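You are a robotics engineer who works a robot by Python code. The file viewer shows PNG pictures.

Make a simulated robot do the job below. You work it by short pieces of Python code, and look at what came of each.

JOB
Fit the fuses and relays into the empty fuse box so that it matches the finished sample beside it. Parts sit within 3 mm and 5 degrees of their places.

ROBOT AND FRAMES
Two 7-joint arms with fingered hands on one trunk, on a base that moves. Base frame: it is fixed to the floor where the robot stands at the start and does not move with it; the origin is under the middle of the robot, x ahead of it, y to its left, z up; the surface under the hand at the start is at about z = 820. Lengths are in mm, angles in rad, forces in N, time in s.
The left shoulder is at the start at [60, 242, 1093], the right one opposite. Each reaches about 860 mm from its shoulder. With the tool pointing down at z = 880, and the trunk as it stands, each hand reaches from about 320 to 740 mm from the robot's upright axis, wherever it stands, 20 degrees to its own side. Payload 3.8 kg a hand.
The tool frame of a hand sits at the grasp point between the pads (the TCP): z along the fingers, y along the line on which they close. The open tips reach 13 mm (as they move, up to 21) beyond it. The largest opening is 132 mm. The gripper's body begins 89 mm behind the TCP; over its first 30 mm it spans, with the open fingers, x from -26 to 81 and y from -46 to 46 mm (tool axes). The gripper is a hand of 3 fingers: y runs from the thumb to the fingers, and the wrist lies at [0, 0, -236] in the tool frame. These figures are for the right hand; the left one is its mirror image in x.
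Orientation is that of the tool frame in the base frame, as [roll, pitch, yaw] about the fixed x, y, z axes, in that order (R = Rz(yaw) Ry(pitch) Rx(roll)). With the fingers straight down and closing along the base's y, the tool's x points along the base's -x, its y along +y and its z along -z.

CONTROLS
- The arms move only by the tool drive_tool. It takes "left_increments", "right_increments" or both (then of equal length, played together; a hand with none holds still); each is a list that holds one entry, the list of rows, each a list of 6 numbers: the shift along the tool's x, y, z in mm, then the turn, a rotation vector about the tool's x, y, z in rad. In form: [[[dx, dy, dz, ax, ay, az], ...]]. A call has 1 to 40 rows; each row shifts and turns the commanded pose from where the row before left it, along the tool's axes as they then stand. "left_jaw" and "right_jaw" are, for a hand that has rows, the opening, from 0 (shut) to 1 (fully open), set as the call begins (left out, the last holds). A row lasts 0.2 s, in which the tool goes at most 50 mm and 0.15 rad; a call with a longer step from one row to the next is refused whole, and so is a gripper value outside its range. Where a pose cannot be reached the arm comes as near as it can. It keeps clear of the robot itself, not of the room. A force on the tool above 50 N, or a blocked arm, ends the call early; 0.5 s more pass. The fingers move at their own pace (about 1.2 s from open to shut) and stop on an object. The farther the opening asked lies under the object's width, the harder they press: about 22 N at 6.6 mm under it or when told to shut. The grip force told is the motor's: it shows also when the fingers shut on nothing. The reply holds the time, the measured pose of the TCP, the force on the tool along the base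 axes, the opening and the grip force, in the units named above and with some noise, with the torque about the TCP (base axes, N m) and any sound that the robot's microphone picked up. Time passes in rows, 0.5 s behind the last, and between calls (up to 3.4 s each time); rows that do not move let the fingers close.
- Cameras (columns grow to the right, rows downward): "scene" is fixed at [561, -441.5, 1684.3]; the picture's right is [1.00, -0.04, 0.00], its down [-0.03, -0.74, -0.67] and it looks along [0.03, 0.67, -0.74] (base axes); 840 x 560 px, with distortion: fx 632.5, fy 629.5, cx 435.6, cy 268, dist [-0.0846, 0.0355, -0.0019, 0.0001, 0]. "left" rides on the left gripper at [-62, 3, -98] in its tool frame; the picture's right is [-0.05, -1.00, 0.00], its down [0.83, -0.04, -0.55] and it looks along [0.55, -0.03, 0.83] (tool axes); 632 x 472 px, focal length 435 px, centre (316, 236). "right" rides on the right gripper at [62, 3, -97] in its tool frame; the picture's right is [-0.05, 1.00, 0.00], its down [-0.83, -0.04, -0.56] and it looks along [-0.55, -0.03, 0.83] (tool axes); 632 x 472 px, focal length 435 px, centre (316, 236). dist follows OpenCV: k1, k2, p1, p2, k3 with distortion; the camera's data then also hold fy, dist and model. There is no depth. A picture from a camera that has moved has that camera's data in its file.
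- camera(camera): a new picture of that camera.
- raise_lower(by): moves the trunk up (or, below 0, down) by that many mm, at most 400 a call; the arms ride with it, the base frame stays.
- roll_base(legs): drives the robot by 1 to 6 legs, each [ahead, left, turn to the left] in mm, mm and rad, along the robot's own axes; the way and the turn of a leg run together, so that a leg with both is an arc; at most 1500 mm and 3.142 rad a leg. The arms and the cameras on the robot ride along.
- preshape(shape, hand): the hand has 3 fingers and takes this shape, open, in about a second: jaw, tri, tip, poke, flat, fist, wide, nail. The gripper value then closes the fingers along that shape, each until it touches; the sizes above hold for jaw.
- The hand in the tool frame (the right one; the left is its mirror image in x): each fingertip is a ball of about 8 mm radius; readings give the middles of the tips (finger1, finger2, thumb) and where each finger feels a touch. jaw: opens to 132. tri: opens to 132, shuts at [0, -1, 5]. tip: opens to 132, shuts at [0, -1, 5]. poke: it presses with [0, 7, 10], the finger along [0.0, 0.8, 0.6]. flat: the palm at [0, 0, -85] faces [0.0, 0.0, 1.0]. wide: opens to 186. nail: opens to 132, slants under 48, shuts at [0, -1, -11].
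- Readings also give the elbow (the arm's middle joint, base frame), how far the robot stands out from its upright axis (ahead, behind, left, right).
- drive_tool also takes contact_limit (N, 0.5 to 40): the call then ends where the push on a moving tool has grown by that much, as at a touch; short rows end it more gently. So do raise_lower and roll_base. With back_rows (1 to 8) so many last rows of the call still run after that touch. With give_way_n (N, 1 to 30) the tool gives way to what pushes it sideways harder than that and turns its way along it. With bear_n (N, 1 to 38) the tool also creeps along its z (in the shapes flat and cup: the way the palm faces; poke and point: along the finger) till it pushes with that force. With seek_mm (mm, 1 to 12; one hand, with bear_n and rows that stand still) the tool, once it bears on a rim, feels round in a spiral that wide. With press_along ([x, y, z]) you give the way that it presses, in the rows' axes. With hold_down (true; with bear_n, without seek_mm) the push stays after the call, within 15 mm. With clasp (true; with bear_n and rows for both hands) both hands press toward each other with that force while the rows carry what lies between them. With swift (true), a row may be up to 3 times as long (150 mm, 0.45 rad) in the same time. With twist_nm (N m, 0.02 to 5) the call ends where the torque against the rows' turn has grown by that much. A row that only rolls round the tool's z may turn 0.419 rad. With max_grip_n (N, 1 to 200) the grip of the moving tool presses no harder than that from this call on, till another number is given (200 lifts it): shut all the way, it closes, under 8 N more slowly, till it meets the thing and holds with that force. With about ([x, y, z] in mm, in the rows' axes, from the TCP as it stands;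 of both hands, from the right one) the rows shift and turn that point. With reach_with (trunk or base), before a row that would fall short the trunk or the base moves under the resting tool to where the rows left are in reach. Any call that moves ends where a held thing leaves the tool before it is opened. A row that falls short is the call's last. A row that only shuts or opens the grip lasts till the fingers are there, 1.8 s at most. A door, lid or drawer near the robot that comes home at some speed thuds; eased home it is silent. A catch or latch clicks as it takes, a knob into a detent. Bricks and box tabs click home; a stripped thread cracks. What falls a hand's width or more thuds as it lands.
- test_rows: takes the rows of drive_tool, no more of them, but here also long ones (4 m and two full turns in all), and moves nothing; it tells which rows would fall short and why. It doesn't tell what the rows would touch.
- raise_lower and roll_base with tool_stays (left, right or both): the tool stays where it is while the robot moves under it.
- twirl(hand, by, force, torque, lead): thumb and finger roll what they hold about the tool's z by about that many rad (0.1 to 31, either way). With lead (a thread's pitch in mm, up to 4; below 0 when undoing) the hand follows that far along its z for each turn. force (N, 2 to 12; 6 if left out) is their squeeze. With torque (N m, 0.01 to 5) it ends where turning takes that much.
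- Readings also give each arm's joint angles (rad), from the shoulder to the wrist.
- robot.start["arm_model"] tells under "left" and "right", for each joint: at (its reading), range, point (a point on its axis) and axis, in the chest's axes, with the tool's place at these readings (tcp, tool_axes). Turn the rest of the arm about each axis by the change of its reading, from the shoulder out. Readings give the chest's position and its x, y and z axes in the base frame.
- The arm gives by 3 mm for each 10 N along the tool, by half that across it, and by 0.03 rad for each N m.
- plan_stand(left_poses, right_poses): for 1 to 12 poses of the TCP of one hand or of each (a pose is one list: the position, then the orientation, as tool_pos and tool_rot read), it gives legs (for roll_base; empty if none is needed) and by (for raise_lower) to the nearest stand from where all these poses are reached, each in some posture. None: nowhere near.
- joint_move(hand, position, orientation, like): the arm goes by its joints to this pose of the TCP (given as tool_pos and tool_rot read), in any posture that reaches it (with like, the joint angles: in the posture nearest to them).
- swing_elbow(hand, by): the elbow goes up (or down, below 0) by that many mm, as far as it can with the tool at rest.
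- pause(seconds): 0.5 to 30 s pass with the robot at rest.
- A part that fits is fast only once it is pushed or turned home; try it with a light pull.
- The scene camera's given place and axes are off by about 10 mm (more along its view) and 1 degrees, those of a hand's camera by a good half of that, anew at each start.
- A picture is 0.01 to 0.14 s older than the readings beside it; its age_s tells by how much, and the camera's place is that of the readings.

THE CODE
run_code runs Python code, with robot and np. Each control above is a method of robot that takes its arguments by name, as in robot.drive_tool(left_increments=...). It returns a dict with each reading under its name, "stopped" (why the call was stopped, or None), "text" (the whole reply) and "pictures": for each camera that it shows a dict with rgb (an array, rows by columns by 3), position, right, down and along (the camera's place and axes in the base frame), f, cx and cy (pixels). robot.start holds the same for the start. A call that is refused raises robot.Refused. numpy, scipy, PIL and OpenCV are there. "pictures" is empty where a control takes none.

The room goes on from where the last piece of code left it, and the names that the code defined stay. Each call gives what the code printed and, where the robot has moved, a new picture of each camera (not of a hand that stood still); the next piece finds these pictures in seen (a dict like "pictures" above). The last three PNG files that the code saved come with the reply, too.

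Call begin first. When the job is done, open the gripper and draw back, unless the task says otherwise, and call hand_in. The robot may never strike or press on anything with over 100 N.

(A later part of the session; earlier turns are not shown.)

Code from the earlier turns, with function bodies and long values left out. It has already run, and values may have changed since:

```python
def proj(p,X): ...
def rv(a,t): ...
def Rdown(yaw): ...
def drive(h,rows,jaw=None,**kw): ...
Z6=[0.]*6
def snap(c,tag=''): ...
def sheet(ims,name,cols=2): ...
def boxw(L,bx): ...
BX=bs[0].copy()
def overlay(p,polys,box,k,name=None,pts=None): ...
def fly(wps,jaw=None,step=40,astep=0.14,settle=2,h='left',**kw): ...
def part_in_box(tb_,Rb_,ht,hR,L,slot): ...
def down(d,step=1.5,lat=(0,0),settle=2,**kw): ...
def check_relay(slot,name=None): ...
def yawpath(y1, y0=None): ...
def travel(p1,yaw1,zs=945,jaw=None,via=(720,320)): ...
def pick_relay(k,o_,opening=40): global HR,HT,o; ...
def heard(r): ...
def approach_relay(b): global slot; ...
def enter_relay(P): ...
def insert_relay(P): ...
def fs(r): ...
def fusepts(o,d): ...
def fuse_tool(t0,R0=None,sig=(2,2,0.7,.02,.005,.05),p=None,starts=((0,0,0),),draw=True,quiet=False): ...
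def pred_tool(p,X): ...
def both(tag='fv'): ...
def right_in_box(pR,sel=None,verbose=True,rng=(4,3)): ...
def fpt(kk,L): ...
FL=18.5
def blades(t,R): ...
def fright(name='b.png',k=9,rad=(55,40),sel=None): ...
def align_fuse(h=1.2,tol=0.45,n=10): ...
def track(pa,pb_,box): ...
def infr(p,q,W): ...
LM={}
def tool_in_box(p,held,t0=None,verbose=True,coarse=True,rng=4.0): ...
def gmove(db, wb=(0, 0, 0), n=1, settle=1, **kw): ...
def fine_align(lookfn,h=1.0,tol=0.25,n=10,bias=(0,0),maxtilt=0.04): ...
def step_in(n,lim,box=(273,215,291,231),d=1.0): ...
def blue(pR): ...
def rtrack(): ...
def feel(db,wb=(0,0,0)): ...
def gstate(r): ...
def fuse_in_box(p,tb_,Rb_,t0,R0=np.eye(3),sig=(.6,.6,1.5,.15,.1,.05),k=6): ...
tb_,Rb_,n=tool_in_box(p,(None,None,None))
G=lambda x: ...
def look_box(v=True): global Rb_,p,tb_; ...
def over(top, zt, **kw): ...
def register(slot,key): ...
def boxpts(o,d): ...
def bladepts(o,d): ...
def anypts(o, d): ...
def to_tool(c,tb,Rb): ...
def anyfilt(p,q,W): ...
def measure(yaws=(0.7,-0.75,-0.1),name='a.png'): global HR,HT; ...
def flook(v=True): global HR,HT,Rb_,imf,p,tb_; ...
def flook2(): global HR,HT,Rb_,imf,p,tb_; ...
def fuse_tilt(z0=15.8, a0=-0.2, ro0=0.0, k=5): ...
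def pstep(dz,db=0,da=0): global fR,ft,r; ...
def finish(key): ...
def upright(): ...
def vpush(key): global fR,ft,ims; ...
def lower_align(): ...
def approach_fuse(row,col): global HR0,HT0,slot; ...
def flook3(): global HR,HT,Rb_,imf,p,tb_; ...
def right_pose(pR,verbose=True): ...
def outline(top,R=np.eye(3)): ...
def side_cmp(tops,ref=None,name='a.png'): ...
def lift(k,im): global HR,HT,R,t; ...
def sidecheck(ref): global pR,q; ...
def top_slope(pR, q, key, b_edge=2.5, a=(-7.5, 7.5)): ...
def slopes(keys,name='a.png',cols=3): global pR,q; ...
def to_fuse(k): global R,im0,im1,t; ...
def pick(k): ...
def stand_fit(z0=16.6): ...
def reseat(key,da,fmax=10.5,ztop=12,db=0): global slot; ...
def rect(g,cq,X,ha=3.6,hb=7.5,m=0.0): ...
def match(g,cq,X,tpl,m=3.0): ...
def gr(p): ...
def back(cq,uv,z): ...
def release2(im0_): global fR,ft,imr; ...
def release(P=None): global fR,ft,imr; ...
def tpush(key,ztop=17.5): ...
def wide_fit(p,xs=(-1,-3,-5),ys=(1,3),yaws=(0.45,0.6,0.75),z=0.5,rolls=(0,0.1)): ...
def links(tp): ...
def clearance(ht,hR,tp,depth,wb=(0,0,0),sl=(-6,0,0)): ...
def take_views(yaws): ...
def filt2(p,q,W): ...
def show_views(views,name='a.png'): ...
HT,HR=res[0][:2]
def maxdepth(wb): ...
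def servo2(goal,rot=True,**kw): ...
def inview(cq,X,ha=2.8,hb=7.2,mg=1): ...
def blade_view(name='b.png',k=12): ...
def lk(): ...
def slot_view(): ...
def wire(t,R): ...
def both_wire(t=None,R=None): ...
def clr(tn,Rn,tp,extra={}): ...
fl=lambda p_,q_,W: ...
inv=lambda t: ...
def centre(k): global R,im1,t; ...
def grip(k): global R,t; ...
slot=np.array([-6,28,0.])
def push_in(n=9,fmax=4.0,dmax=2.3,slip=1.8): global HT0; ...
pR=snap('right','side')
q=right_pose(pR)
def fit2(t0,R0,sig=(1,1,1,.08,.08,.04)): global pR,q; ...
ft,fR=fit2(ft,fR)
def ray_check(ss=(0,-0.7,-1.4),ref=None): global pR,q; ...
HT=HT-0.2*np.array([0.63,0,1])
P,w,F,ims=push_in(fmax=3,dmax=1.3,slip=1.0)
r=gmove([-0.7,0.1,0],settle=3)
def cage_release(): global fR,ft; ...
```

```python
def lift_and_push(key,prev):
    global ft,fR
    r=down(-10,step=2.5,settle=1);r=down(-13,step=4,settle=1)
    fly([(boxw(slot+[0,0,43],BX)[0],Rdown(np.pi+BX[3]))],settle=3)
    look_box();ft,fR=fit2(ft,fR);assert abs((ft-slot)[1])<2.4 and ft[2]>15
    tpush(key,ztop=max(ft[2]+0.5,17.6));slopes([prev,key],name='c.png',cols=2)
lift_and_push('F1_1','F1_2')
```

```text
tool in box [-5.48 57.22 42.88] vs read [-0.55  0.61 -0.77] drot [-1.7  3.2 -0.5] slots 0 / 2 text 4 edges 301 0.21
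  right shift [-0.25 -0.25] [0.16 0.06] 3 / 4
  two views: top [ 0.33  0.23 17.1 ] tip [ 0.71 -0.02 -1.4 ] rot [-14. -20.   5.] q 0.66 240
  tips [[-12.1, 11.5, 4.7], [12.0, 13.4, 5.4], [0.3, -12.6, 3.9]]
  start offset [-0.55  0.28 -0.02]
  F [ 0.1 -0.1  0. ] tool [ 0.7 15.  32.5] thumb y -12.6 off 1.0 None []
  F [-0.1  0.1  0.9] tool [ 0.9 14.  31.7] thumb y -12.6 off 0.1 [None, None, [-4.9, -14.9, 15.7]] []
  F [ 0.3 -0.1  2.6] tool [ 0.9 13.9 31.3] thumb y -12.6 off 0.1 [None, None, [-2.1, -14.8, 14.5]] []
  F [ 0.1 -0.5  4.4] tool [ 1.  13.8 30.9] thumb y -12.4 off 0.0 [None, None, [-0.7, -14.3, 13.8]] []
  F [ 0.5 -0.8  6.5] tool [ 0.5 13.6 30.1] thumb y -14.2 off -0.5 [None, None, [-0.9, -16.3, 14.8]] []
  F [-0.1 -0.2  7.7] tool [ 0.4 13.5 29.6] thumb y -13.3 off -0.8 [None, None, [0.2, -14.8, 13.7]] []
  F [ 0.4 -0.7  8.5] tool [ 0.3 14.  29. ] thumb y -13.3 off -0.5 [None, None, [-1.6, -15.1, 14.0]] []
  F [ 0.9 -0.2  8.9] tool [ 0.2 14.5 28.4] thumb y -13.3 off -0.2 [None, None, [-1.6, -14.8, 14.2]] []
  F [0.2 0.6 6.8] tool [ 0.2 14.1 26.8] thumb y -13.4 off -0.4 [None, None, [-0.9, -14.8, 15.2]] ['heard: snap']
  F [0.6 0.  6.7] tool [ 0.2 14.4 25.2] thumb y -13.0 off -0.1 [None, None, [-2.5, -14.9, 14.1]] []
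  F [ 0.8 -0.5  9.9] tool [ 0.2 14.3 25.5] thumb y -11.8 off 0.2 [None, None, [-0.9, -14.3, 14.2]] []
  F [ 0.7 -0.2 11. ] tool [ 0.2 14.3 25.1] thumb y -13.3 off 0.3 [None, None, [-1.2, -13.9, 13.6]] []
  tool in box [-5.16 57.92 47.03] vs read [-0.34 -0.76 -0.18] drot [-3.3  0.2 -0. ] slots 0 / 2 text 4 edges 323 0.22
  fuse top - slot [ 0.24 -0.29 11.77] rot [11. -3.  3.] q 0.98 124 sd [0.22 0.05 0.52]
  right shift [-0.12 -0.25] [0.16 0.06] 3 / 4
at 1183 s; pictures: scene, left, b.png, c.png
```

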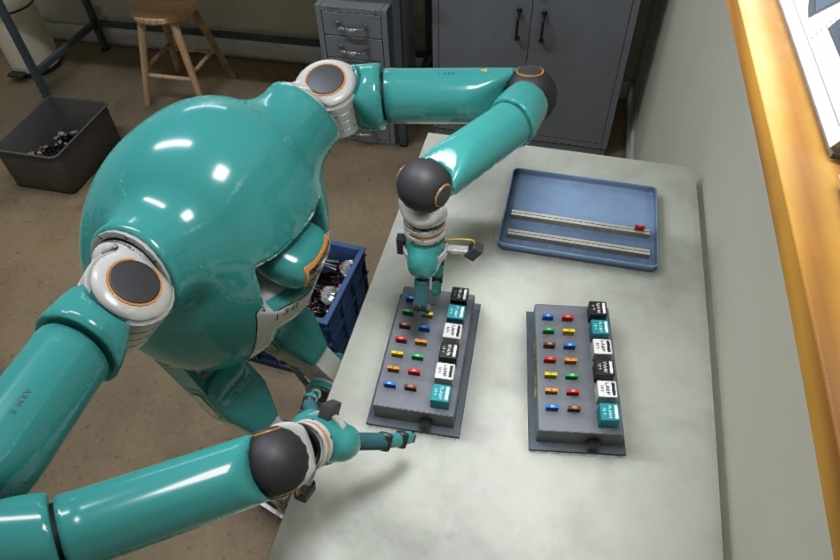

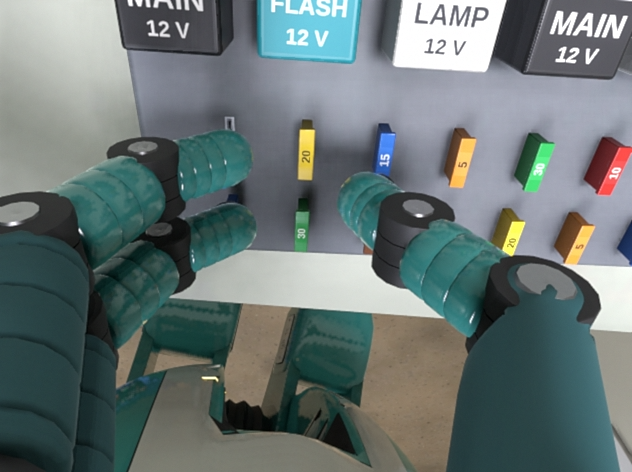

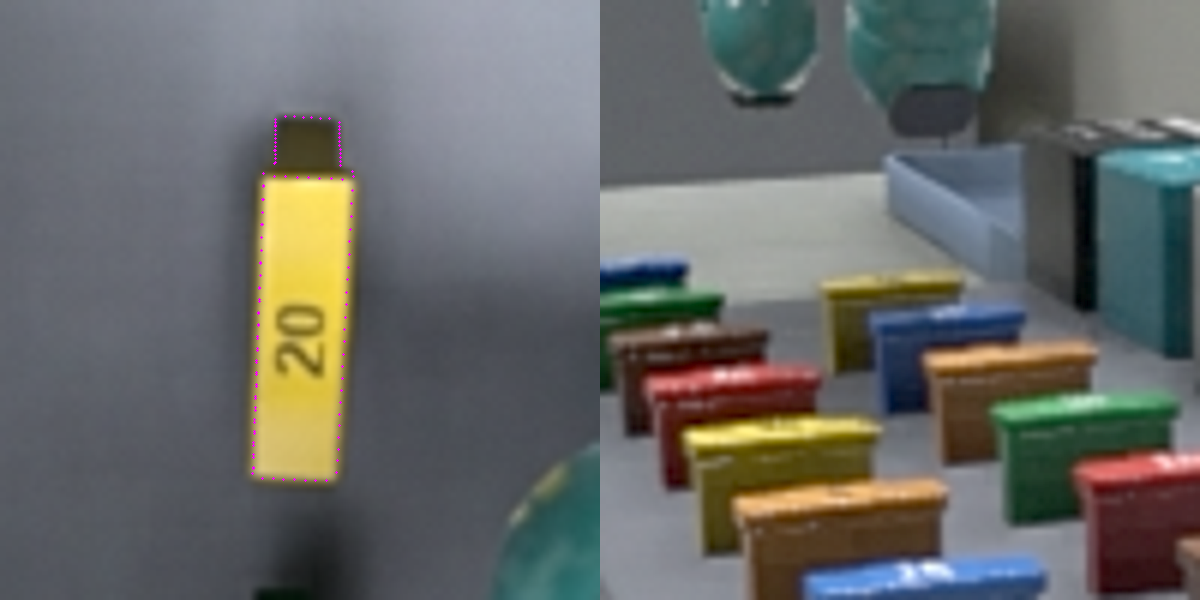

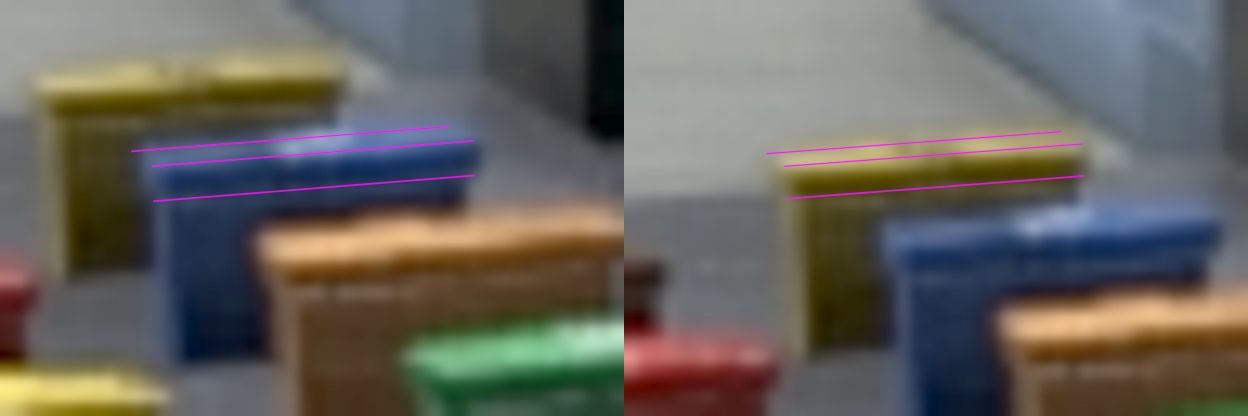

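```python
pick('r7')
r=robot.pause(seconds=0.5);print(r['left_grasp_force'])
if r['left_grasp_force']<4.3:drive('left',[Z6]*1,jaw=0,max_grip_n=2.2)
SPOT=np.array([-50,-72,56.5])
measure();r=robot.pause(seconds=0.5);print(r['left_grasp_force'],r['left_touch'])
```

```text
fuse in tool [ 0.12 -2.36 30.14] rot mrad [ 3. -1.  5.] q 0.79 96 tip [ 0.11 -2.4  48.64] sd [0.26 0.05 0.53] [11.  5.  7.]
  fuse in tool [ 1.36  0.64 11.  ] rot mrad [-5. -1.  1.] q 0.61 98 tip [ 1.34  0.73 29.5 ] sd [0.26 0.05 0.52] [10.  5.  6.]
    [-0.1   0.03  2.58] -0.95 0.61
    [ 1.14 -0.51  1.9 ] 0.7 0.65
    [ 0.91 -0.21  0.43] 1.39 0.6
    [1.05 0.7  1.24] 1.02 0.61
[[-8.9, 3.3, 4.1], [10.6, 3.8, 6.0], [0.3, -2.4, 2.6]] 5.2
  fuse in tool [2.03 1.28 1.08] rot mrad [100. -17. -13.] q 0.58 107 tip [ 1.71 -0.57 19.49] sd [0.35 0.06 0.61] [13. 15. 10.]
  centring 2.1
    [1.05 0.67 1.45] 0.89 0.59
[[-9.8, 2.4, 3.4], [11.0, 2.9, 8.4], [-0.2, -2.4, 4.6]] 5.0
  fuse in tool [1.61 0.92 1.42] rot mrad [ 21.  -4. -10.] q 0.72 72 tip [ 1.54  0.53 19.92] sd [0.37 0.06 0.63] [68. 17. 10.]
  centring 1.47
[[-9.6, 2.7, 3.0], [8.8, 2.4, 5.3], [0.1, -2.3, 4.3]] 4.7
  fuse in tool [1.6  0.75 1.37] rot mrad [111. -14. -20.] q 0.59 94 tip [ 1.32 -1.3  19.76] sd [0.36 0.06 0.61] [10. 15.  9.]
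4.7
  tool in box [-52.53 -70.63  54.28] vs read [ 0.47 -0.77 -0.87] drot [-1.1  2.3  0.6] slots 0 / 0 text 0 edges 286 0.18
  right shift [0. 0.] [0.05 0.05] 4 / 4
  tool in box [-49.38 -72.78  56.59] vs read [-1.19 -1.12 -0.53] drot [-2.8  0.5  1.7] slots 0 / 0 text 0 edges 283 0.18
  right shift [0. 0.] [0.06 0.06] 3 / 4
  tool in box [-50.09 -72.56  53.61] vs read [ 0.5  -0.6  -0.21] drot [0.4 0.9 0.8] slots 0 / 0 text 0 edges 424 0.2
  right shift [0. 0.] [0.06 0.  ] 3 / 4
  fuse in tool [1.43 0.38 1.48] rot mrad [ 67. -17. -15.] q 0.47 88 tip [ 1.11 -0.86 19.93] sd [0.27 0.09 0.43] [13.  8. 13.]
  MEASURED [ 0.38  0.29 -0.41] [ 88. -46. -13.] tip [-0.49 -1.34 18.  ] q 0.45 141
5.4 [[-9.4, 2.3, 4.1], [7.7, 0.8, 4.2], [-0.4, -2.6, 4.1]]
at 1207 s; pictures: scene, left, b.png, a.png
```

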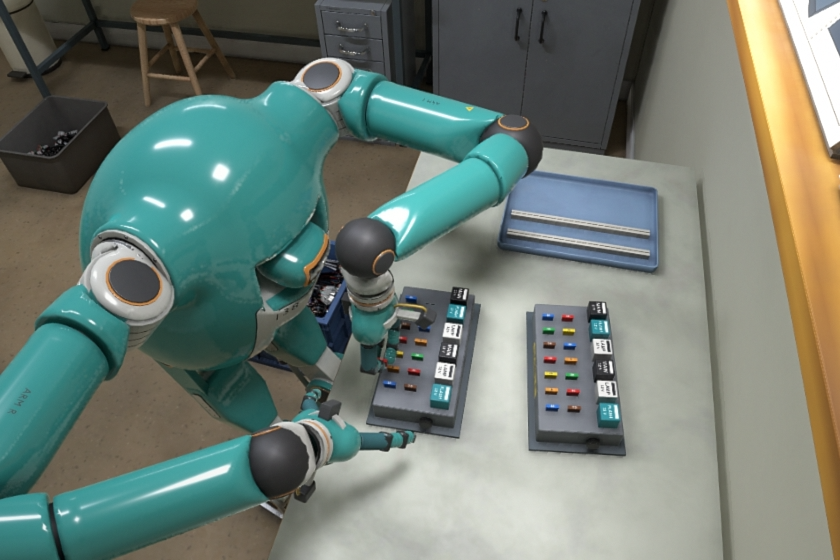

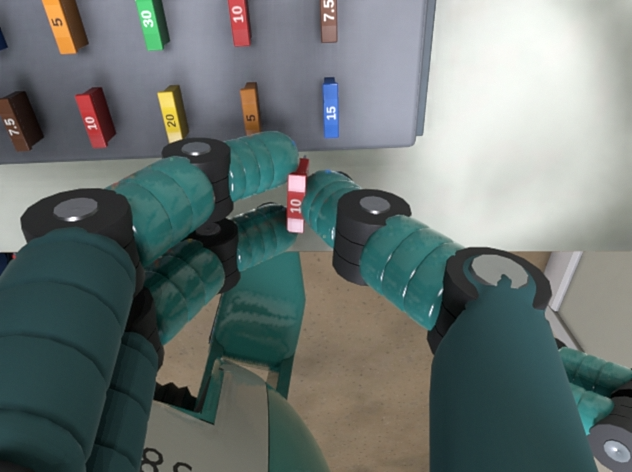

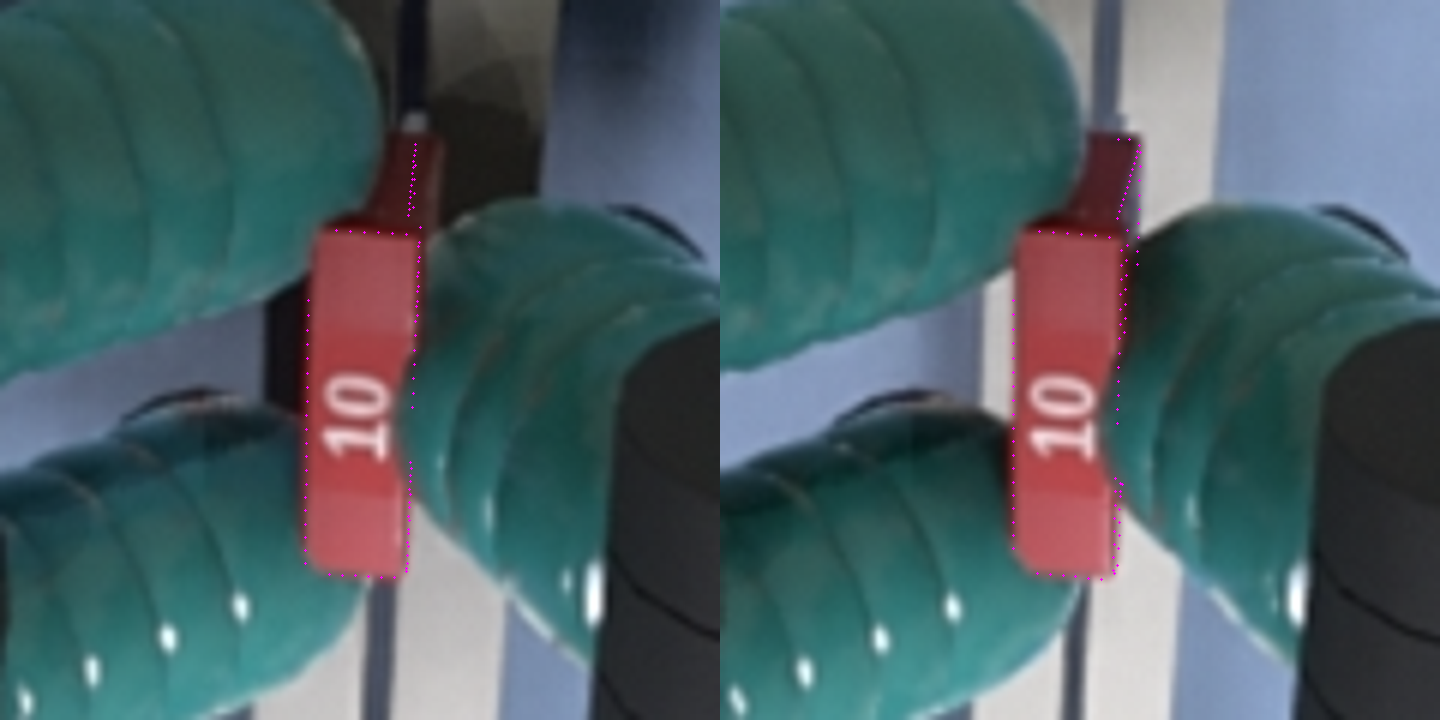

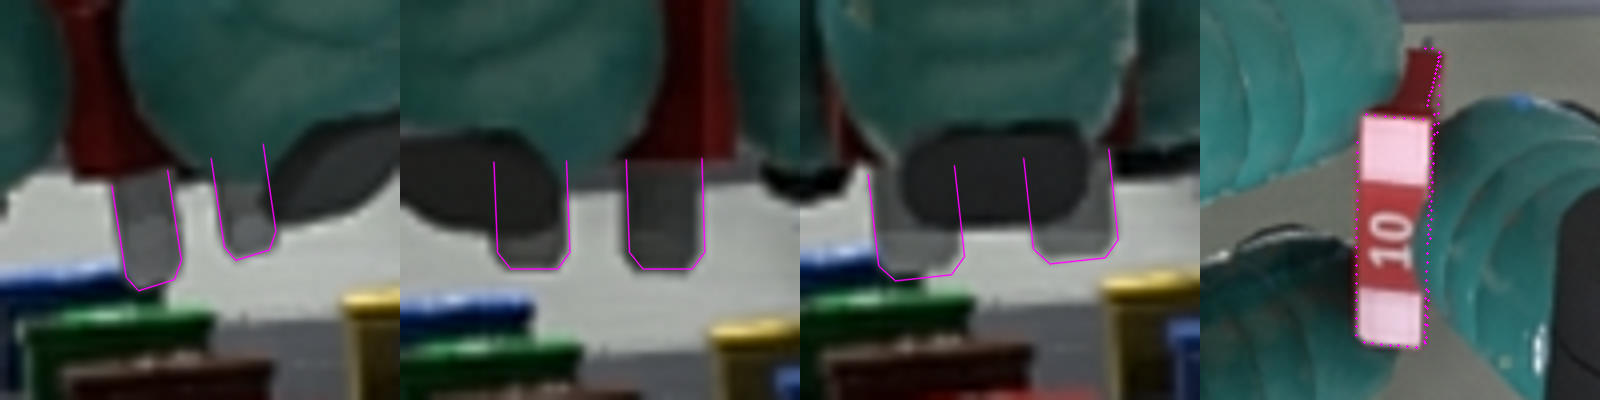

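```python
P=approach_fuse(1,0)
print(P)
ray_check(ref='F1_1')
```

```text
tool in box [-5.61 81.49 35.6 ] vs read [ 0.27 -0.09  0.38] drot [ 0.2  4.8 -2.7] slots 0 / 0 text 3 edges 186 0.24
  TIP [-0.11 -2.38 17.55] rot [ 13.   4. -26.] | hand drift [ 0.07 -0.37 -0.02] [-10.  -3.  24.] q 0.36 slots 3 e 0.24
  tool in box [-5.61 81.49 35.6 ] vs read [ 0.27 -0.09  0.38] drot [ 0.2  4.8 -2.7] slots 0 / 0 text 3 edges 186 0.25
  TIP [-0.1  -2.38 17.55] rot [ 13.   4. -26.] | hand drift [ 0.07 -0.37 -0.02] [-10.  -3.  24.] q 0.36 slots 3 e 0.25
  tool in box [-5.17 85.23 25.9 ] vs read [-1.04 -0.6  -0.56] drot [-0.3  4.9 -2.5] slots 0 / 0 text 2 edges 196 0.21
  TIP [0.39 0.8  7.85] rot [-13.   2. -27.] | hand drift [ 0.06 -0.43 -0.03] [-0. -6. 49.] q 0.41 slots 2 e 0.21
  TIP [-0.19 -0.49  2.28] rot [-20.   2. -18.] | hand drift [ 0.06 -0.4  -0.03] [ 8. -5. 41.] q 0.4 slots 2 e 0.24
  TIP [0.4  0.63 3.76] rot [ 10. -17.   7.] | hand drift [ 0.06 -0.4  -0.03] [ 6. -5. 40.] q 0.45 slots 2 e 0.22
  TIP [-0.41  0.66  3.26] rot [-20.   6.  34.] | hand drift [ 0.09 -0.44 -0.03] [ 3. -3. 13.] q 0.49 slots 2 e 0.2
  TIP [-0.29  0.9   2.71] rot [-7.  2. 14.] | hand drift [ 0.01 -0.32 -0.03] [ 6.  1. -6.] q 0.49 slots 2 e 0.19
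  TIP [-0.32  1.01  1.66] rot [-7.  3.  7.] | hand drift [ 0.01 -0.31 -0.03] [ 7.  1. -8.] q 0.56 slots 2 e 0.21
  TIP [-1.32 -0.29  1.54] rot [-9.  3.  7.] | hand drift [ 0.02 -0.31 -0.03] [ 9.  1. -8.] q 0.51 slots 2 e 0.24
  TIP [-0.48 -0.05  1.59] rot [  0. -15.  12.] | hand drift [ 0.01 -0.29 -0.02] [  3.   2. -13.] q 0.6 slots 2 e 0.2
  TIP [0.24 0.3  1.65] rot [-2.  8. -4.] | hand drift [ 0.02 -0.3  -0.02] [  1.   2. -12.] q 0.58 slots 2 e 0.24
[-5.76 84.3   1.65]
  right shift [-0.12 -0.25] [0.1 0.1] 3 / 4
0 [ 0.4  0.3 20.2] [0.2 0.3 1.7]
-0.7 [ 0.9  0.3 20.8] [0.7 0.2 2.3]
-1.4 [ 1.3  0.2 21.5] [1.2 0.2 3. ]
at 1214 s; pictures: scene, left, a.png
```

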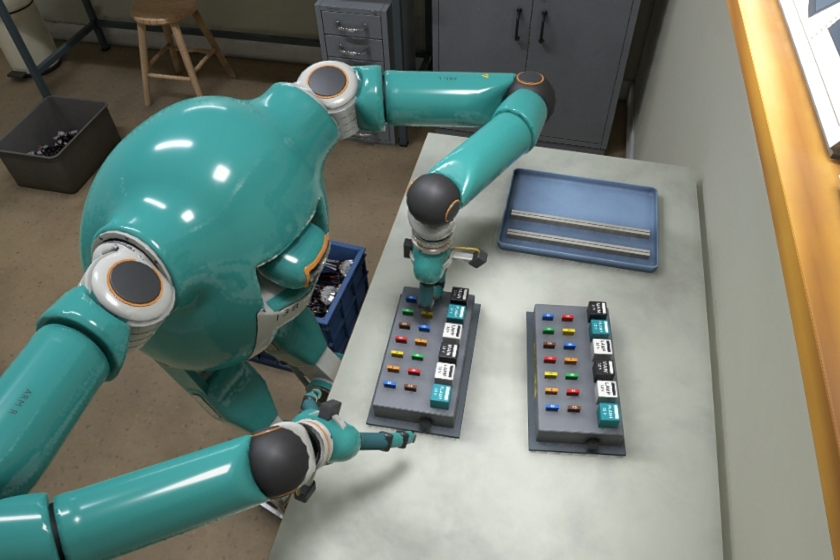

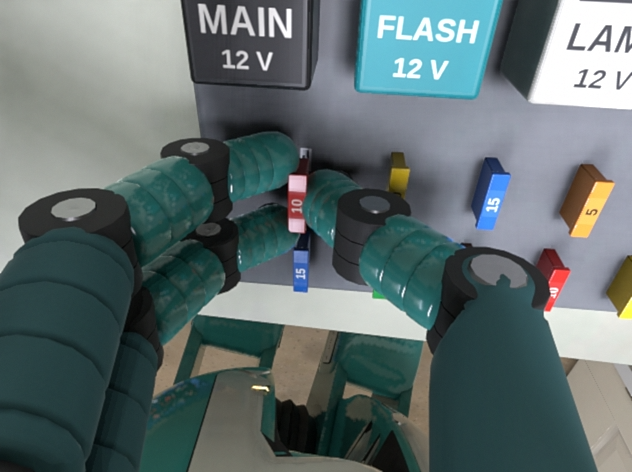

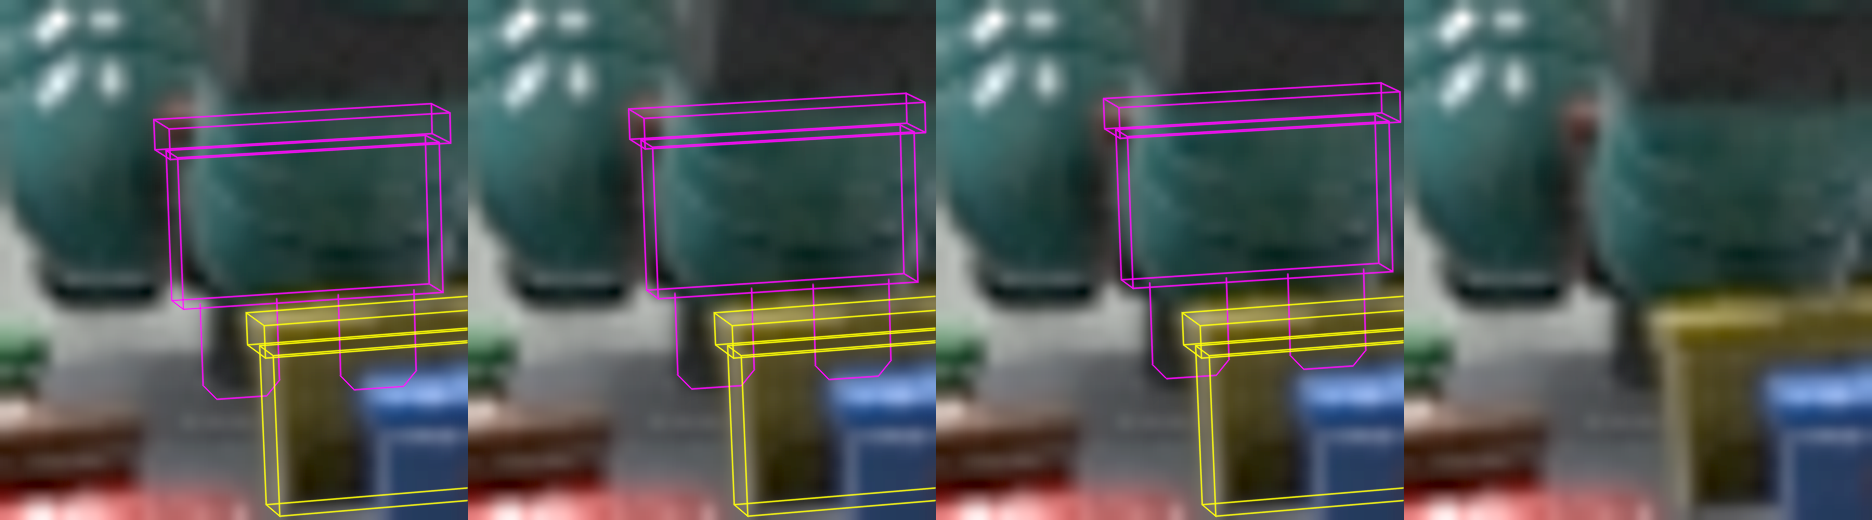

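```python
import inspect
print(robot.pause(seconds=0.5)['text'])
```

```text
time: 1214.0
left_tool_pos: [572.1, 207.0, 887.1]
left_tool_rot: [3.055, -0.05, 2.909]
left_ft_force: [0.5, 0.8, -0.9]
left_mean force: [-0.3, -0.16, 0.11]
left_wrist_torque: [-0.01, 0.03, 0.0]
left_grip_width: 0.0
left_grasp_force: 4.9
left_shape: jaw
left_fingertips: [[-12.2, 6.6, 4.5], [11.8, 6.1, 5.8], [0.4, -8.8, 5.0]]
left_touch: [[-9.7, 1.9, 2.6], [8.2, 0.6, 5.3], [0.3, -3.2, 4.0]]
left_joint angles: [1.791, 0.934, -1.171, 2.288, -1.454, 1.672, 0.456]
left_elbow: [742.9, 432.4, 1108.1]
right_tool_pos: [463.6, -24.8, 903.5]
right_tool_rot: [-3.141, 0.719, -1.999]
right_ft_force: [-0.7, -1.2, 0.2]
right_mean force: [0.0, 0.04, -0.35]
right_wrist_torque: [-0.01, 0.0, -0.01]
right_grip_width: 131.9
right_grasp_force: 0.0
right_shape: jaw
right_fingertips: [[12.2, 73.7, 4.5], [-11.1, 73.8, 5.2], [0.1, -74.5, 4.5]]
right_joint angles: [1.358, 1.733, -1.072, 2.342, 2.185, -0.806, -2.539]
right_elbow: [123.8, -273.8, 1155.7]
trunk travel left (down, up): [-402.0, 80.0]
robot x, y, heading: [235.3, 285.2, -0.508]
stands out: [435.0, 280.0, 437.0, 614.0]
chest position: [265.2, 267.5, 1101.9]
chest axes: [[0.7995, -0.4456, -0.4027], [0.4868, 0.8735, 0.0], [0.3518, -0.1961, 0.9153]]
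at 1214 s; pictures: scene
```

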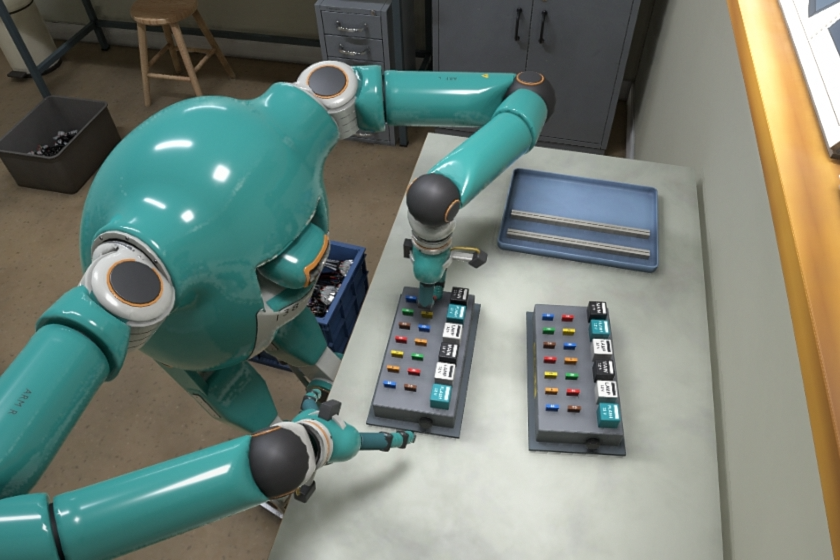

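```python
P,w,F,ims=push_in(fmax=4.5,dmax=1.6); sheet(ims[-3:],'b.png',3); ray_check(ref='F1_1')
```

```text
TOP [-0.7  0.1 19.1] TIP [-0.9 -0.1  0.6] rot [-13.  10. -20.] | drift [-0.   0.2  0.2] q 0.43 tool [-0.4 -0.  18.8] F [-0.2 -0.2  0.3] g 4.6 [] 
  TOP [ 0.1  0.2 18.4] TIP [-0.2 -0.1 -0.1] rot [-16.  14. -13.] | drift [0.  0.2 0.1] q 0.38 tool [ 0.5  0.  18. ] F [-0.4 -0.4  0.7] g 5.0 [] 
  TOP [-0.2  2.  18. ] TIP [-0.1  2.  -0.5] rot [-2. -4. -3.] | drift [ 0.   1.1 -0. ] q 0.3 tool [ 0.2  0.9 17.4] F [ 0.1 -0.5  1.3] g 4.6 [] 
  TOP [-0.2  2.1 17.2] TIP [-0.   2.  -1.3] rot [-3. -8. -6.] | drift [ 0.   1.3 -0.3] q 0.31 tool [ 0.2  0.8 16.4] F [-0.3 -0.6  2.6] g 5.0 [] 
  TOP [-0.1  1.2 16.8] TIP [ 0.1  1.1 -1.7] rot [ -5. -10. -14.] | drift [ 0.   1.2 -0.6] q 0.36 tool [ 0.2  0.1 15.7] F [-0.2  0.6  4.3] g 4.9 [] 
  right shift [-0.5  -0.12] [0.16 0.06] 3 / 4
0 [-0.1  1.2 16.8] [ 0.1  1.1 -1.7]
-0.7 [ 0.3  1.1 17.5] [ 0.5  1.  -1. ]
-1.4 [ 0.8  1.  18.2] [ 1.   0.9 -0.3]
at 1219 s; pictures: scene, left, b.png, a.png
```

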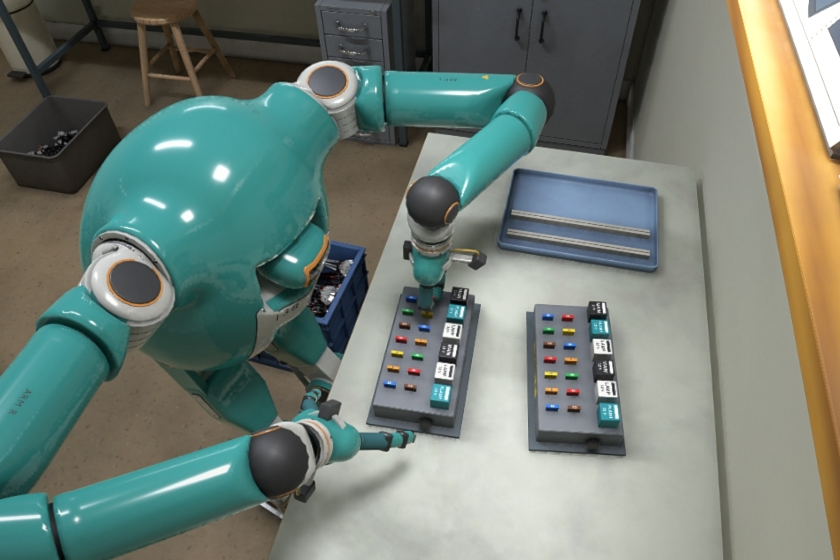

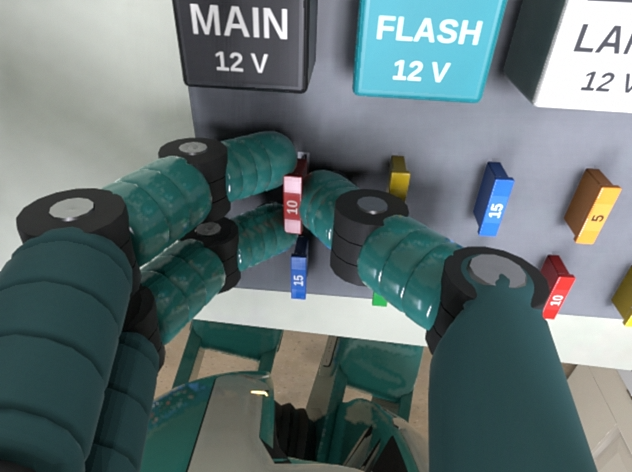

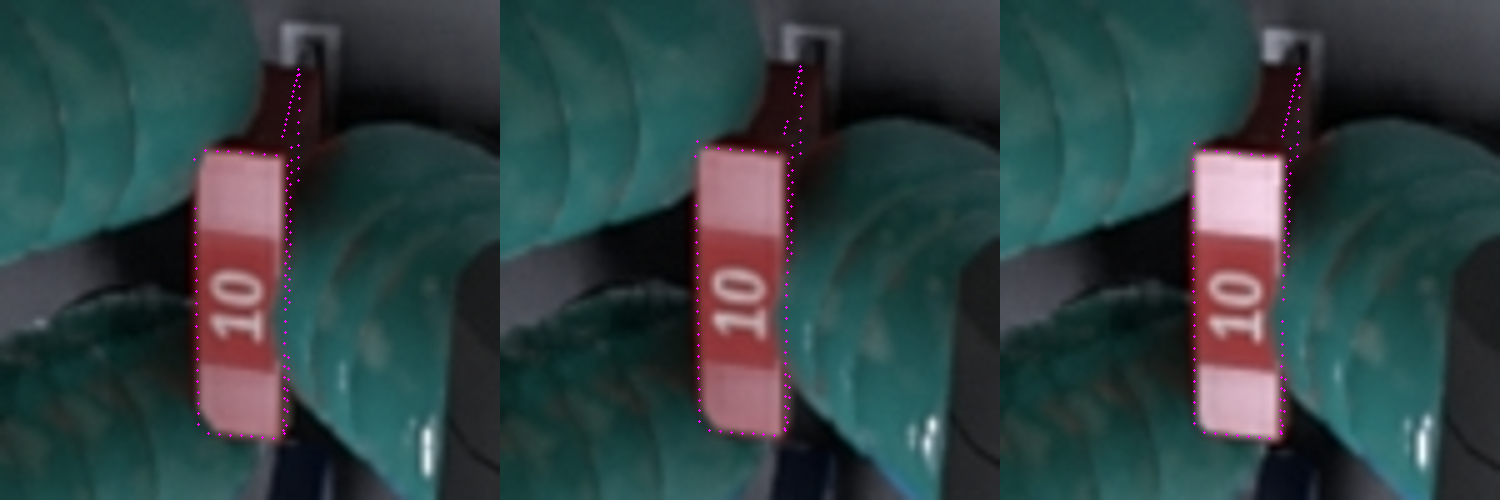

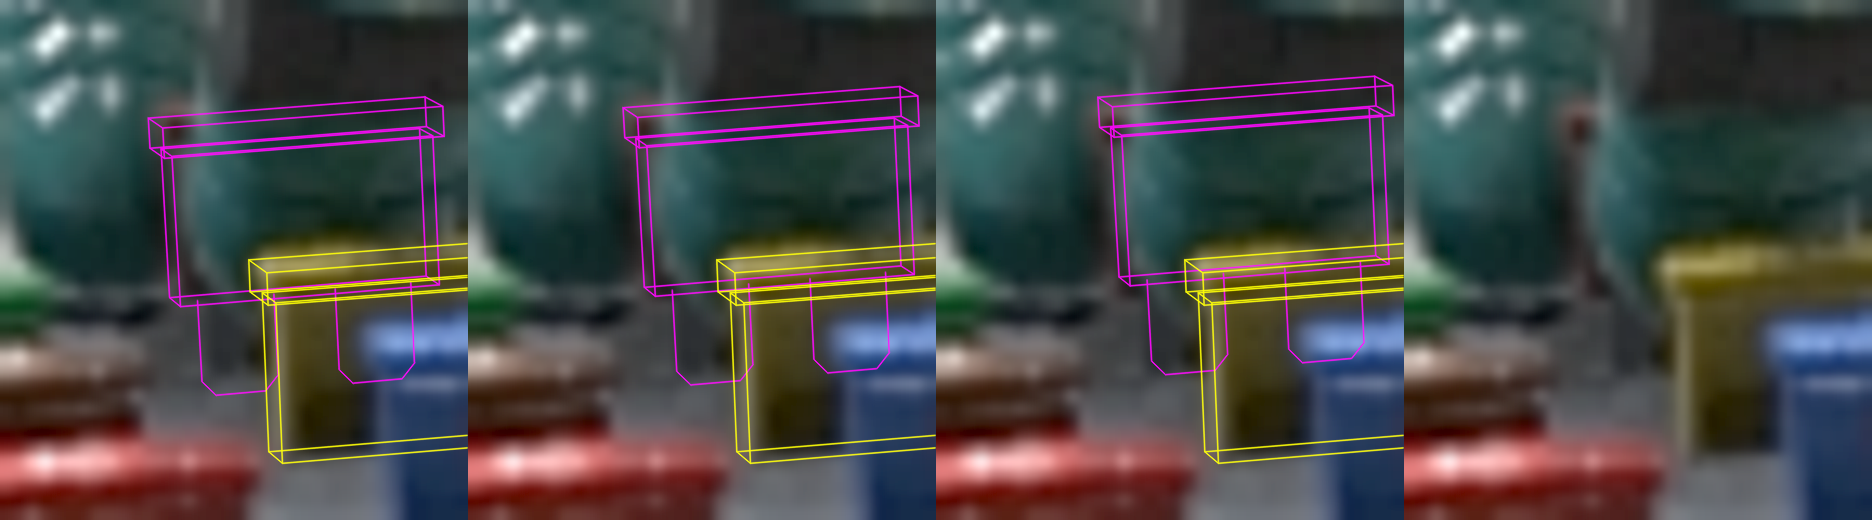

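```python
r=down(0.2,step=1.2,lat=np.array([0,-0.9]),settle=3);P,w=flook3();F=rv([0,0,1],BX[3]).T@np.array(r['left_mean force']);print('F',F.round(1),'g',r['left_grasp_force'],heard(r),r['left_touch'])
sheet([ims[-1],imf],'b.png',2); ray_check(ref='F1_1')
```

```text
TOP [-0.2  1.2 16.8] TIP [ 0.   1.1 -1.7] rot [ -5.  -9. -17.] | drift [ 0.   1.2 -0.6] q 0.39 tool [ 0.2  0.  15.7] F [-0.5  0.5  4.2] g 5.3 [] [[-10.0, 1.7, 4.8], [8.0, 2.0, 3.9], [0.2, -2.1, 4.4]]
  right shift [-0.5  -0.25] [0.16 0.06] 3 / 4
0 [-0.2  1.2 16.8] [ 0.   1.1 -1.7]
-0.7 [ 0.3  1.1 17.5] [ 0.5  1.  -1. ]
-1.4 [ 0.8  1.  18.2] [ 1.   0.9 -0.3]
at 1219 s; pictures: scene, b.png, a.png
```

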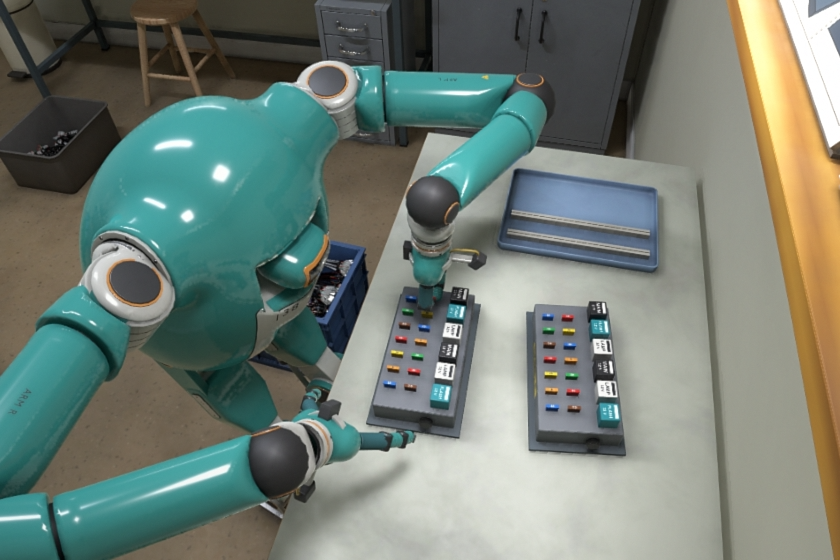

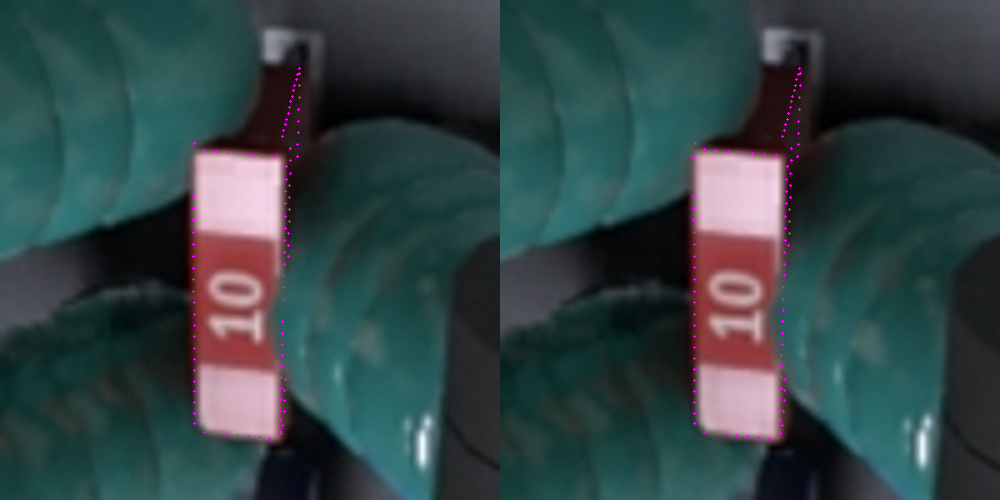

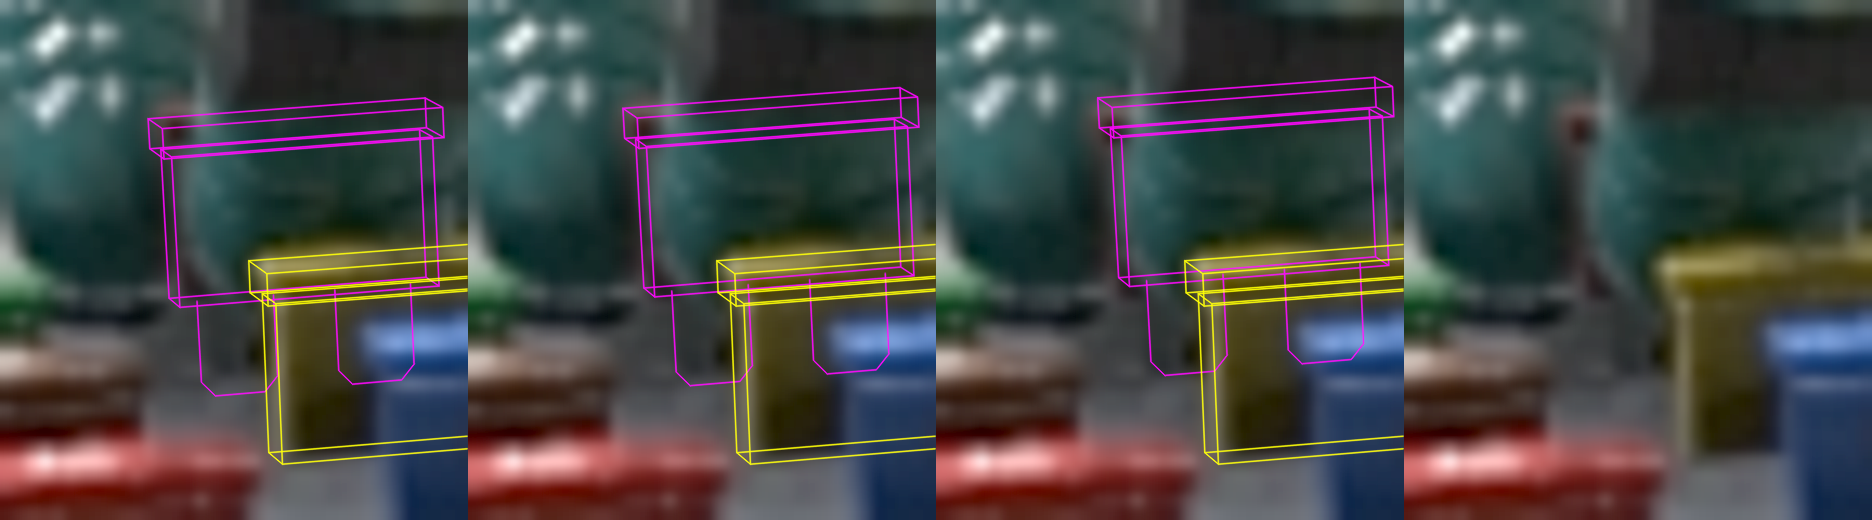

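```python
r=down(0.6,step=1.2,lat=np.array([0,-0.8]),settle=3);P,w=flook3();F=rv([0,0,1],BX[3]).T@np.array(r['left_mean force']);print('F',F.round(1),'g',r['left_grasp_force'],heard(r),r['left_touch'])
sheet([ims[-1],imf],'b.png',2); ray_check(ref='F1_1')
```

```text
TOP [-0.2 -0.5 16.6] TIP [-0.1 -0.3 -1.9] rot [11. -7. -9.] | drift [ 0.   0.8 -0.8] q 0.54 tool [ 0.1 -1.1 15.4] F [-0.   1.5  3.8] g 4.8 [] [[-9.7, 1.6, 4.9], [7.8, 2.2, 6.2], [0.1, -2.0, 3.7]]
  right shift [-0.38 -0.38] [0.2 0.1] 3 / 4
0 [-0.2 -0.5 16.6] [-0.1 -0.3 -1.9]
-0.7 [ 0.2 -0.6 17.3] [ 0.4 -0.3 -1.2]
-1.4 [ 0.7 -0.6 18. ] [ 0.8 -0.4 -0.5]
at 1220 s; pictures: scene, b.png, a.png
```

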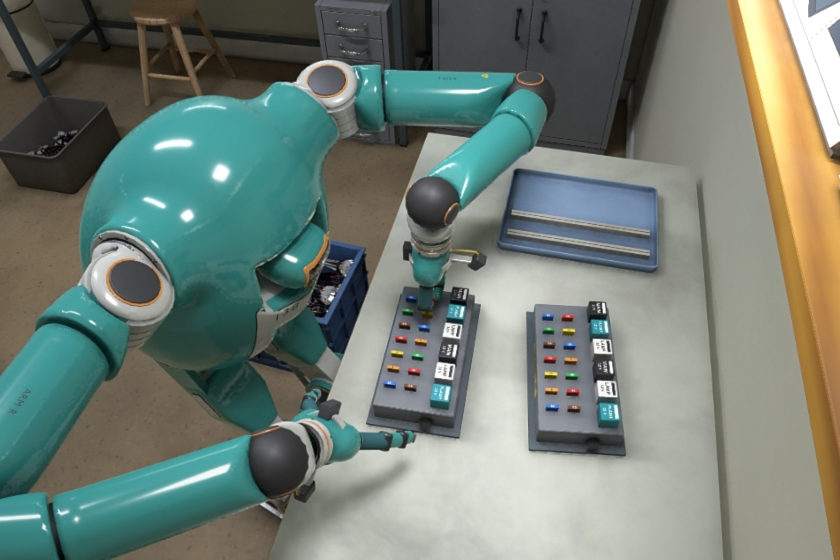

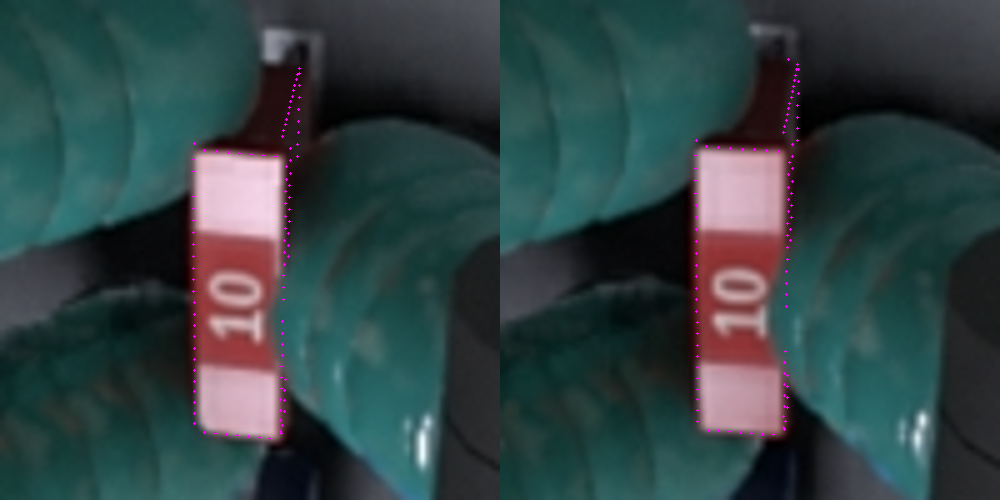

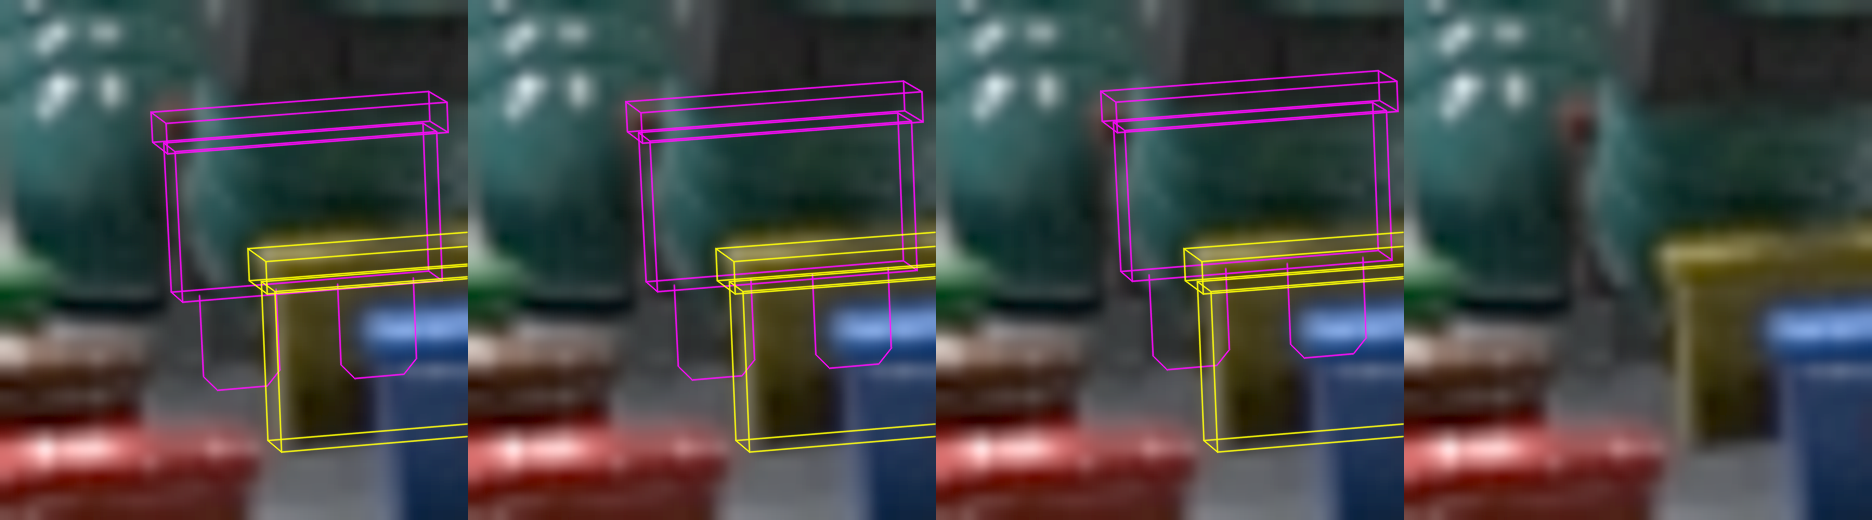

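```python
r=down(1.1,step=1.2,lat=np.array([0,0.4]),settle=3);P,w=flook3();F=rv([0,0,1],BX[3]).T@np.array(r['left_mean force']);print('F',F.round(1),'g',r['left_grasp_force'],heard(r),r['left_touch'])
sheet([ims[-1],imf],'b.png',2); ray_check(ref='F1_1')
```

```text
TOP [-0.3 -0.3 16.5] TIP [-0.1 -0.2 -2. ] rot [  5.  -8. -11.] | drift [ 0.   0.8 -0.9] q 0.52 tool [ 0.  -1.  15.1] F [-0.4  1.2  5. ] g 5.6 [] [[-10.2, 1.6, 5.0], [8.2, 1.9, 5.1], [-0.5, -1.7, 3.6]]
  right shift [-0.62 -0.25] [0.16 0.1 ] 3 / 4
0 [-0.3 -0.3 16.5] [-0.1 -0.2 -2. ]
-0.7 [ 0.2 -0.4 17.2] [ 0.3 -0.3 -1.3]
-1.4 [ 0.7 -0.5 17.8] [ 0.8 -0.4 -0.7]
at 1221 s; pictures: scene, b.png, a.png
```

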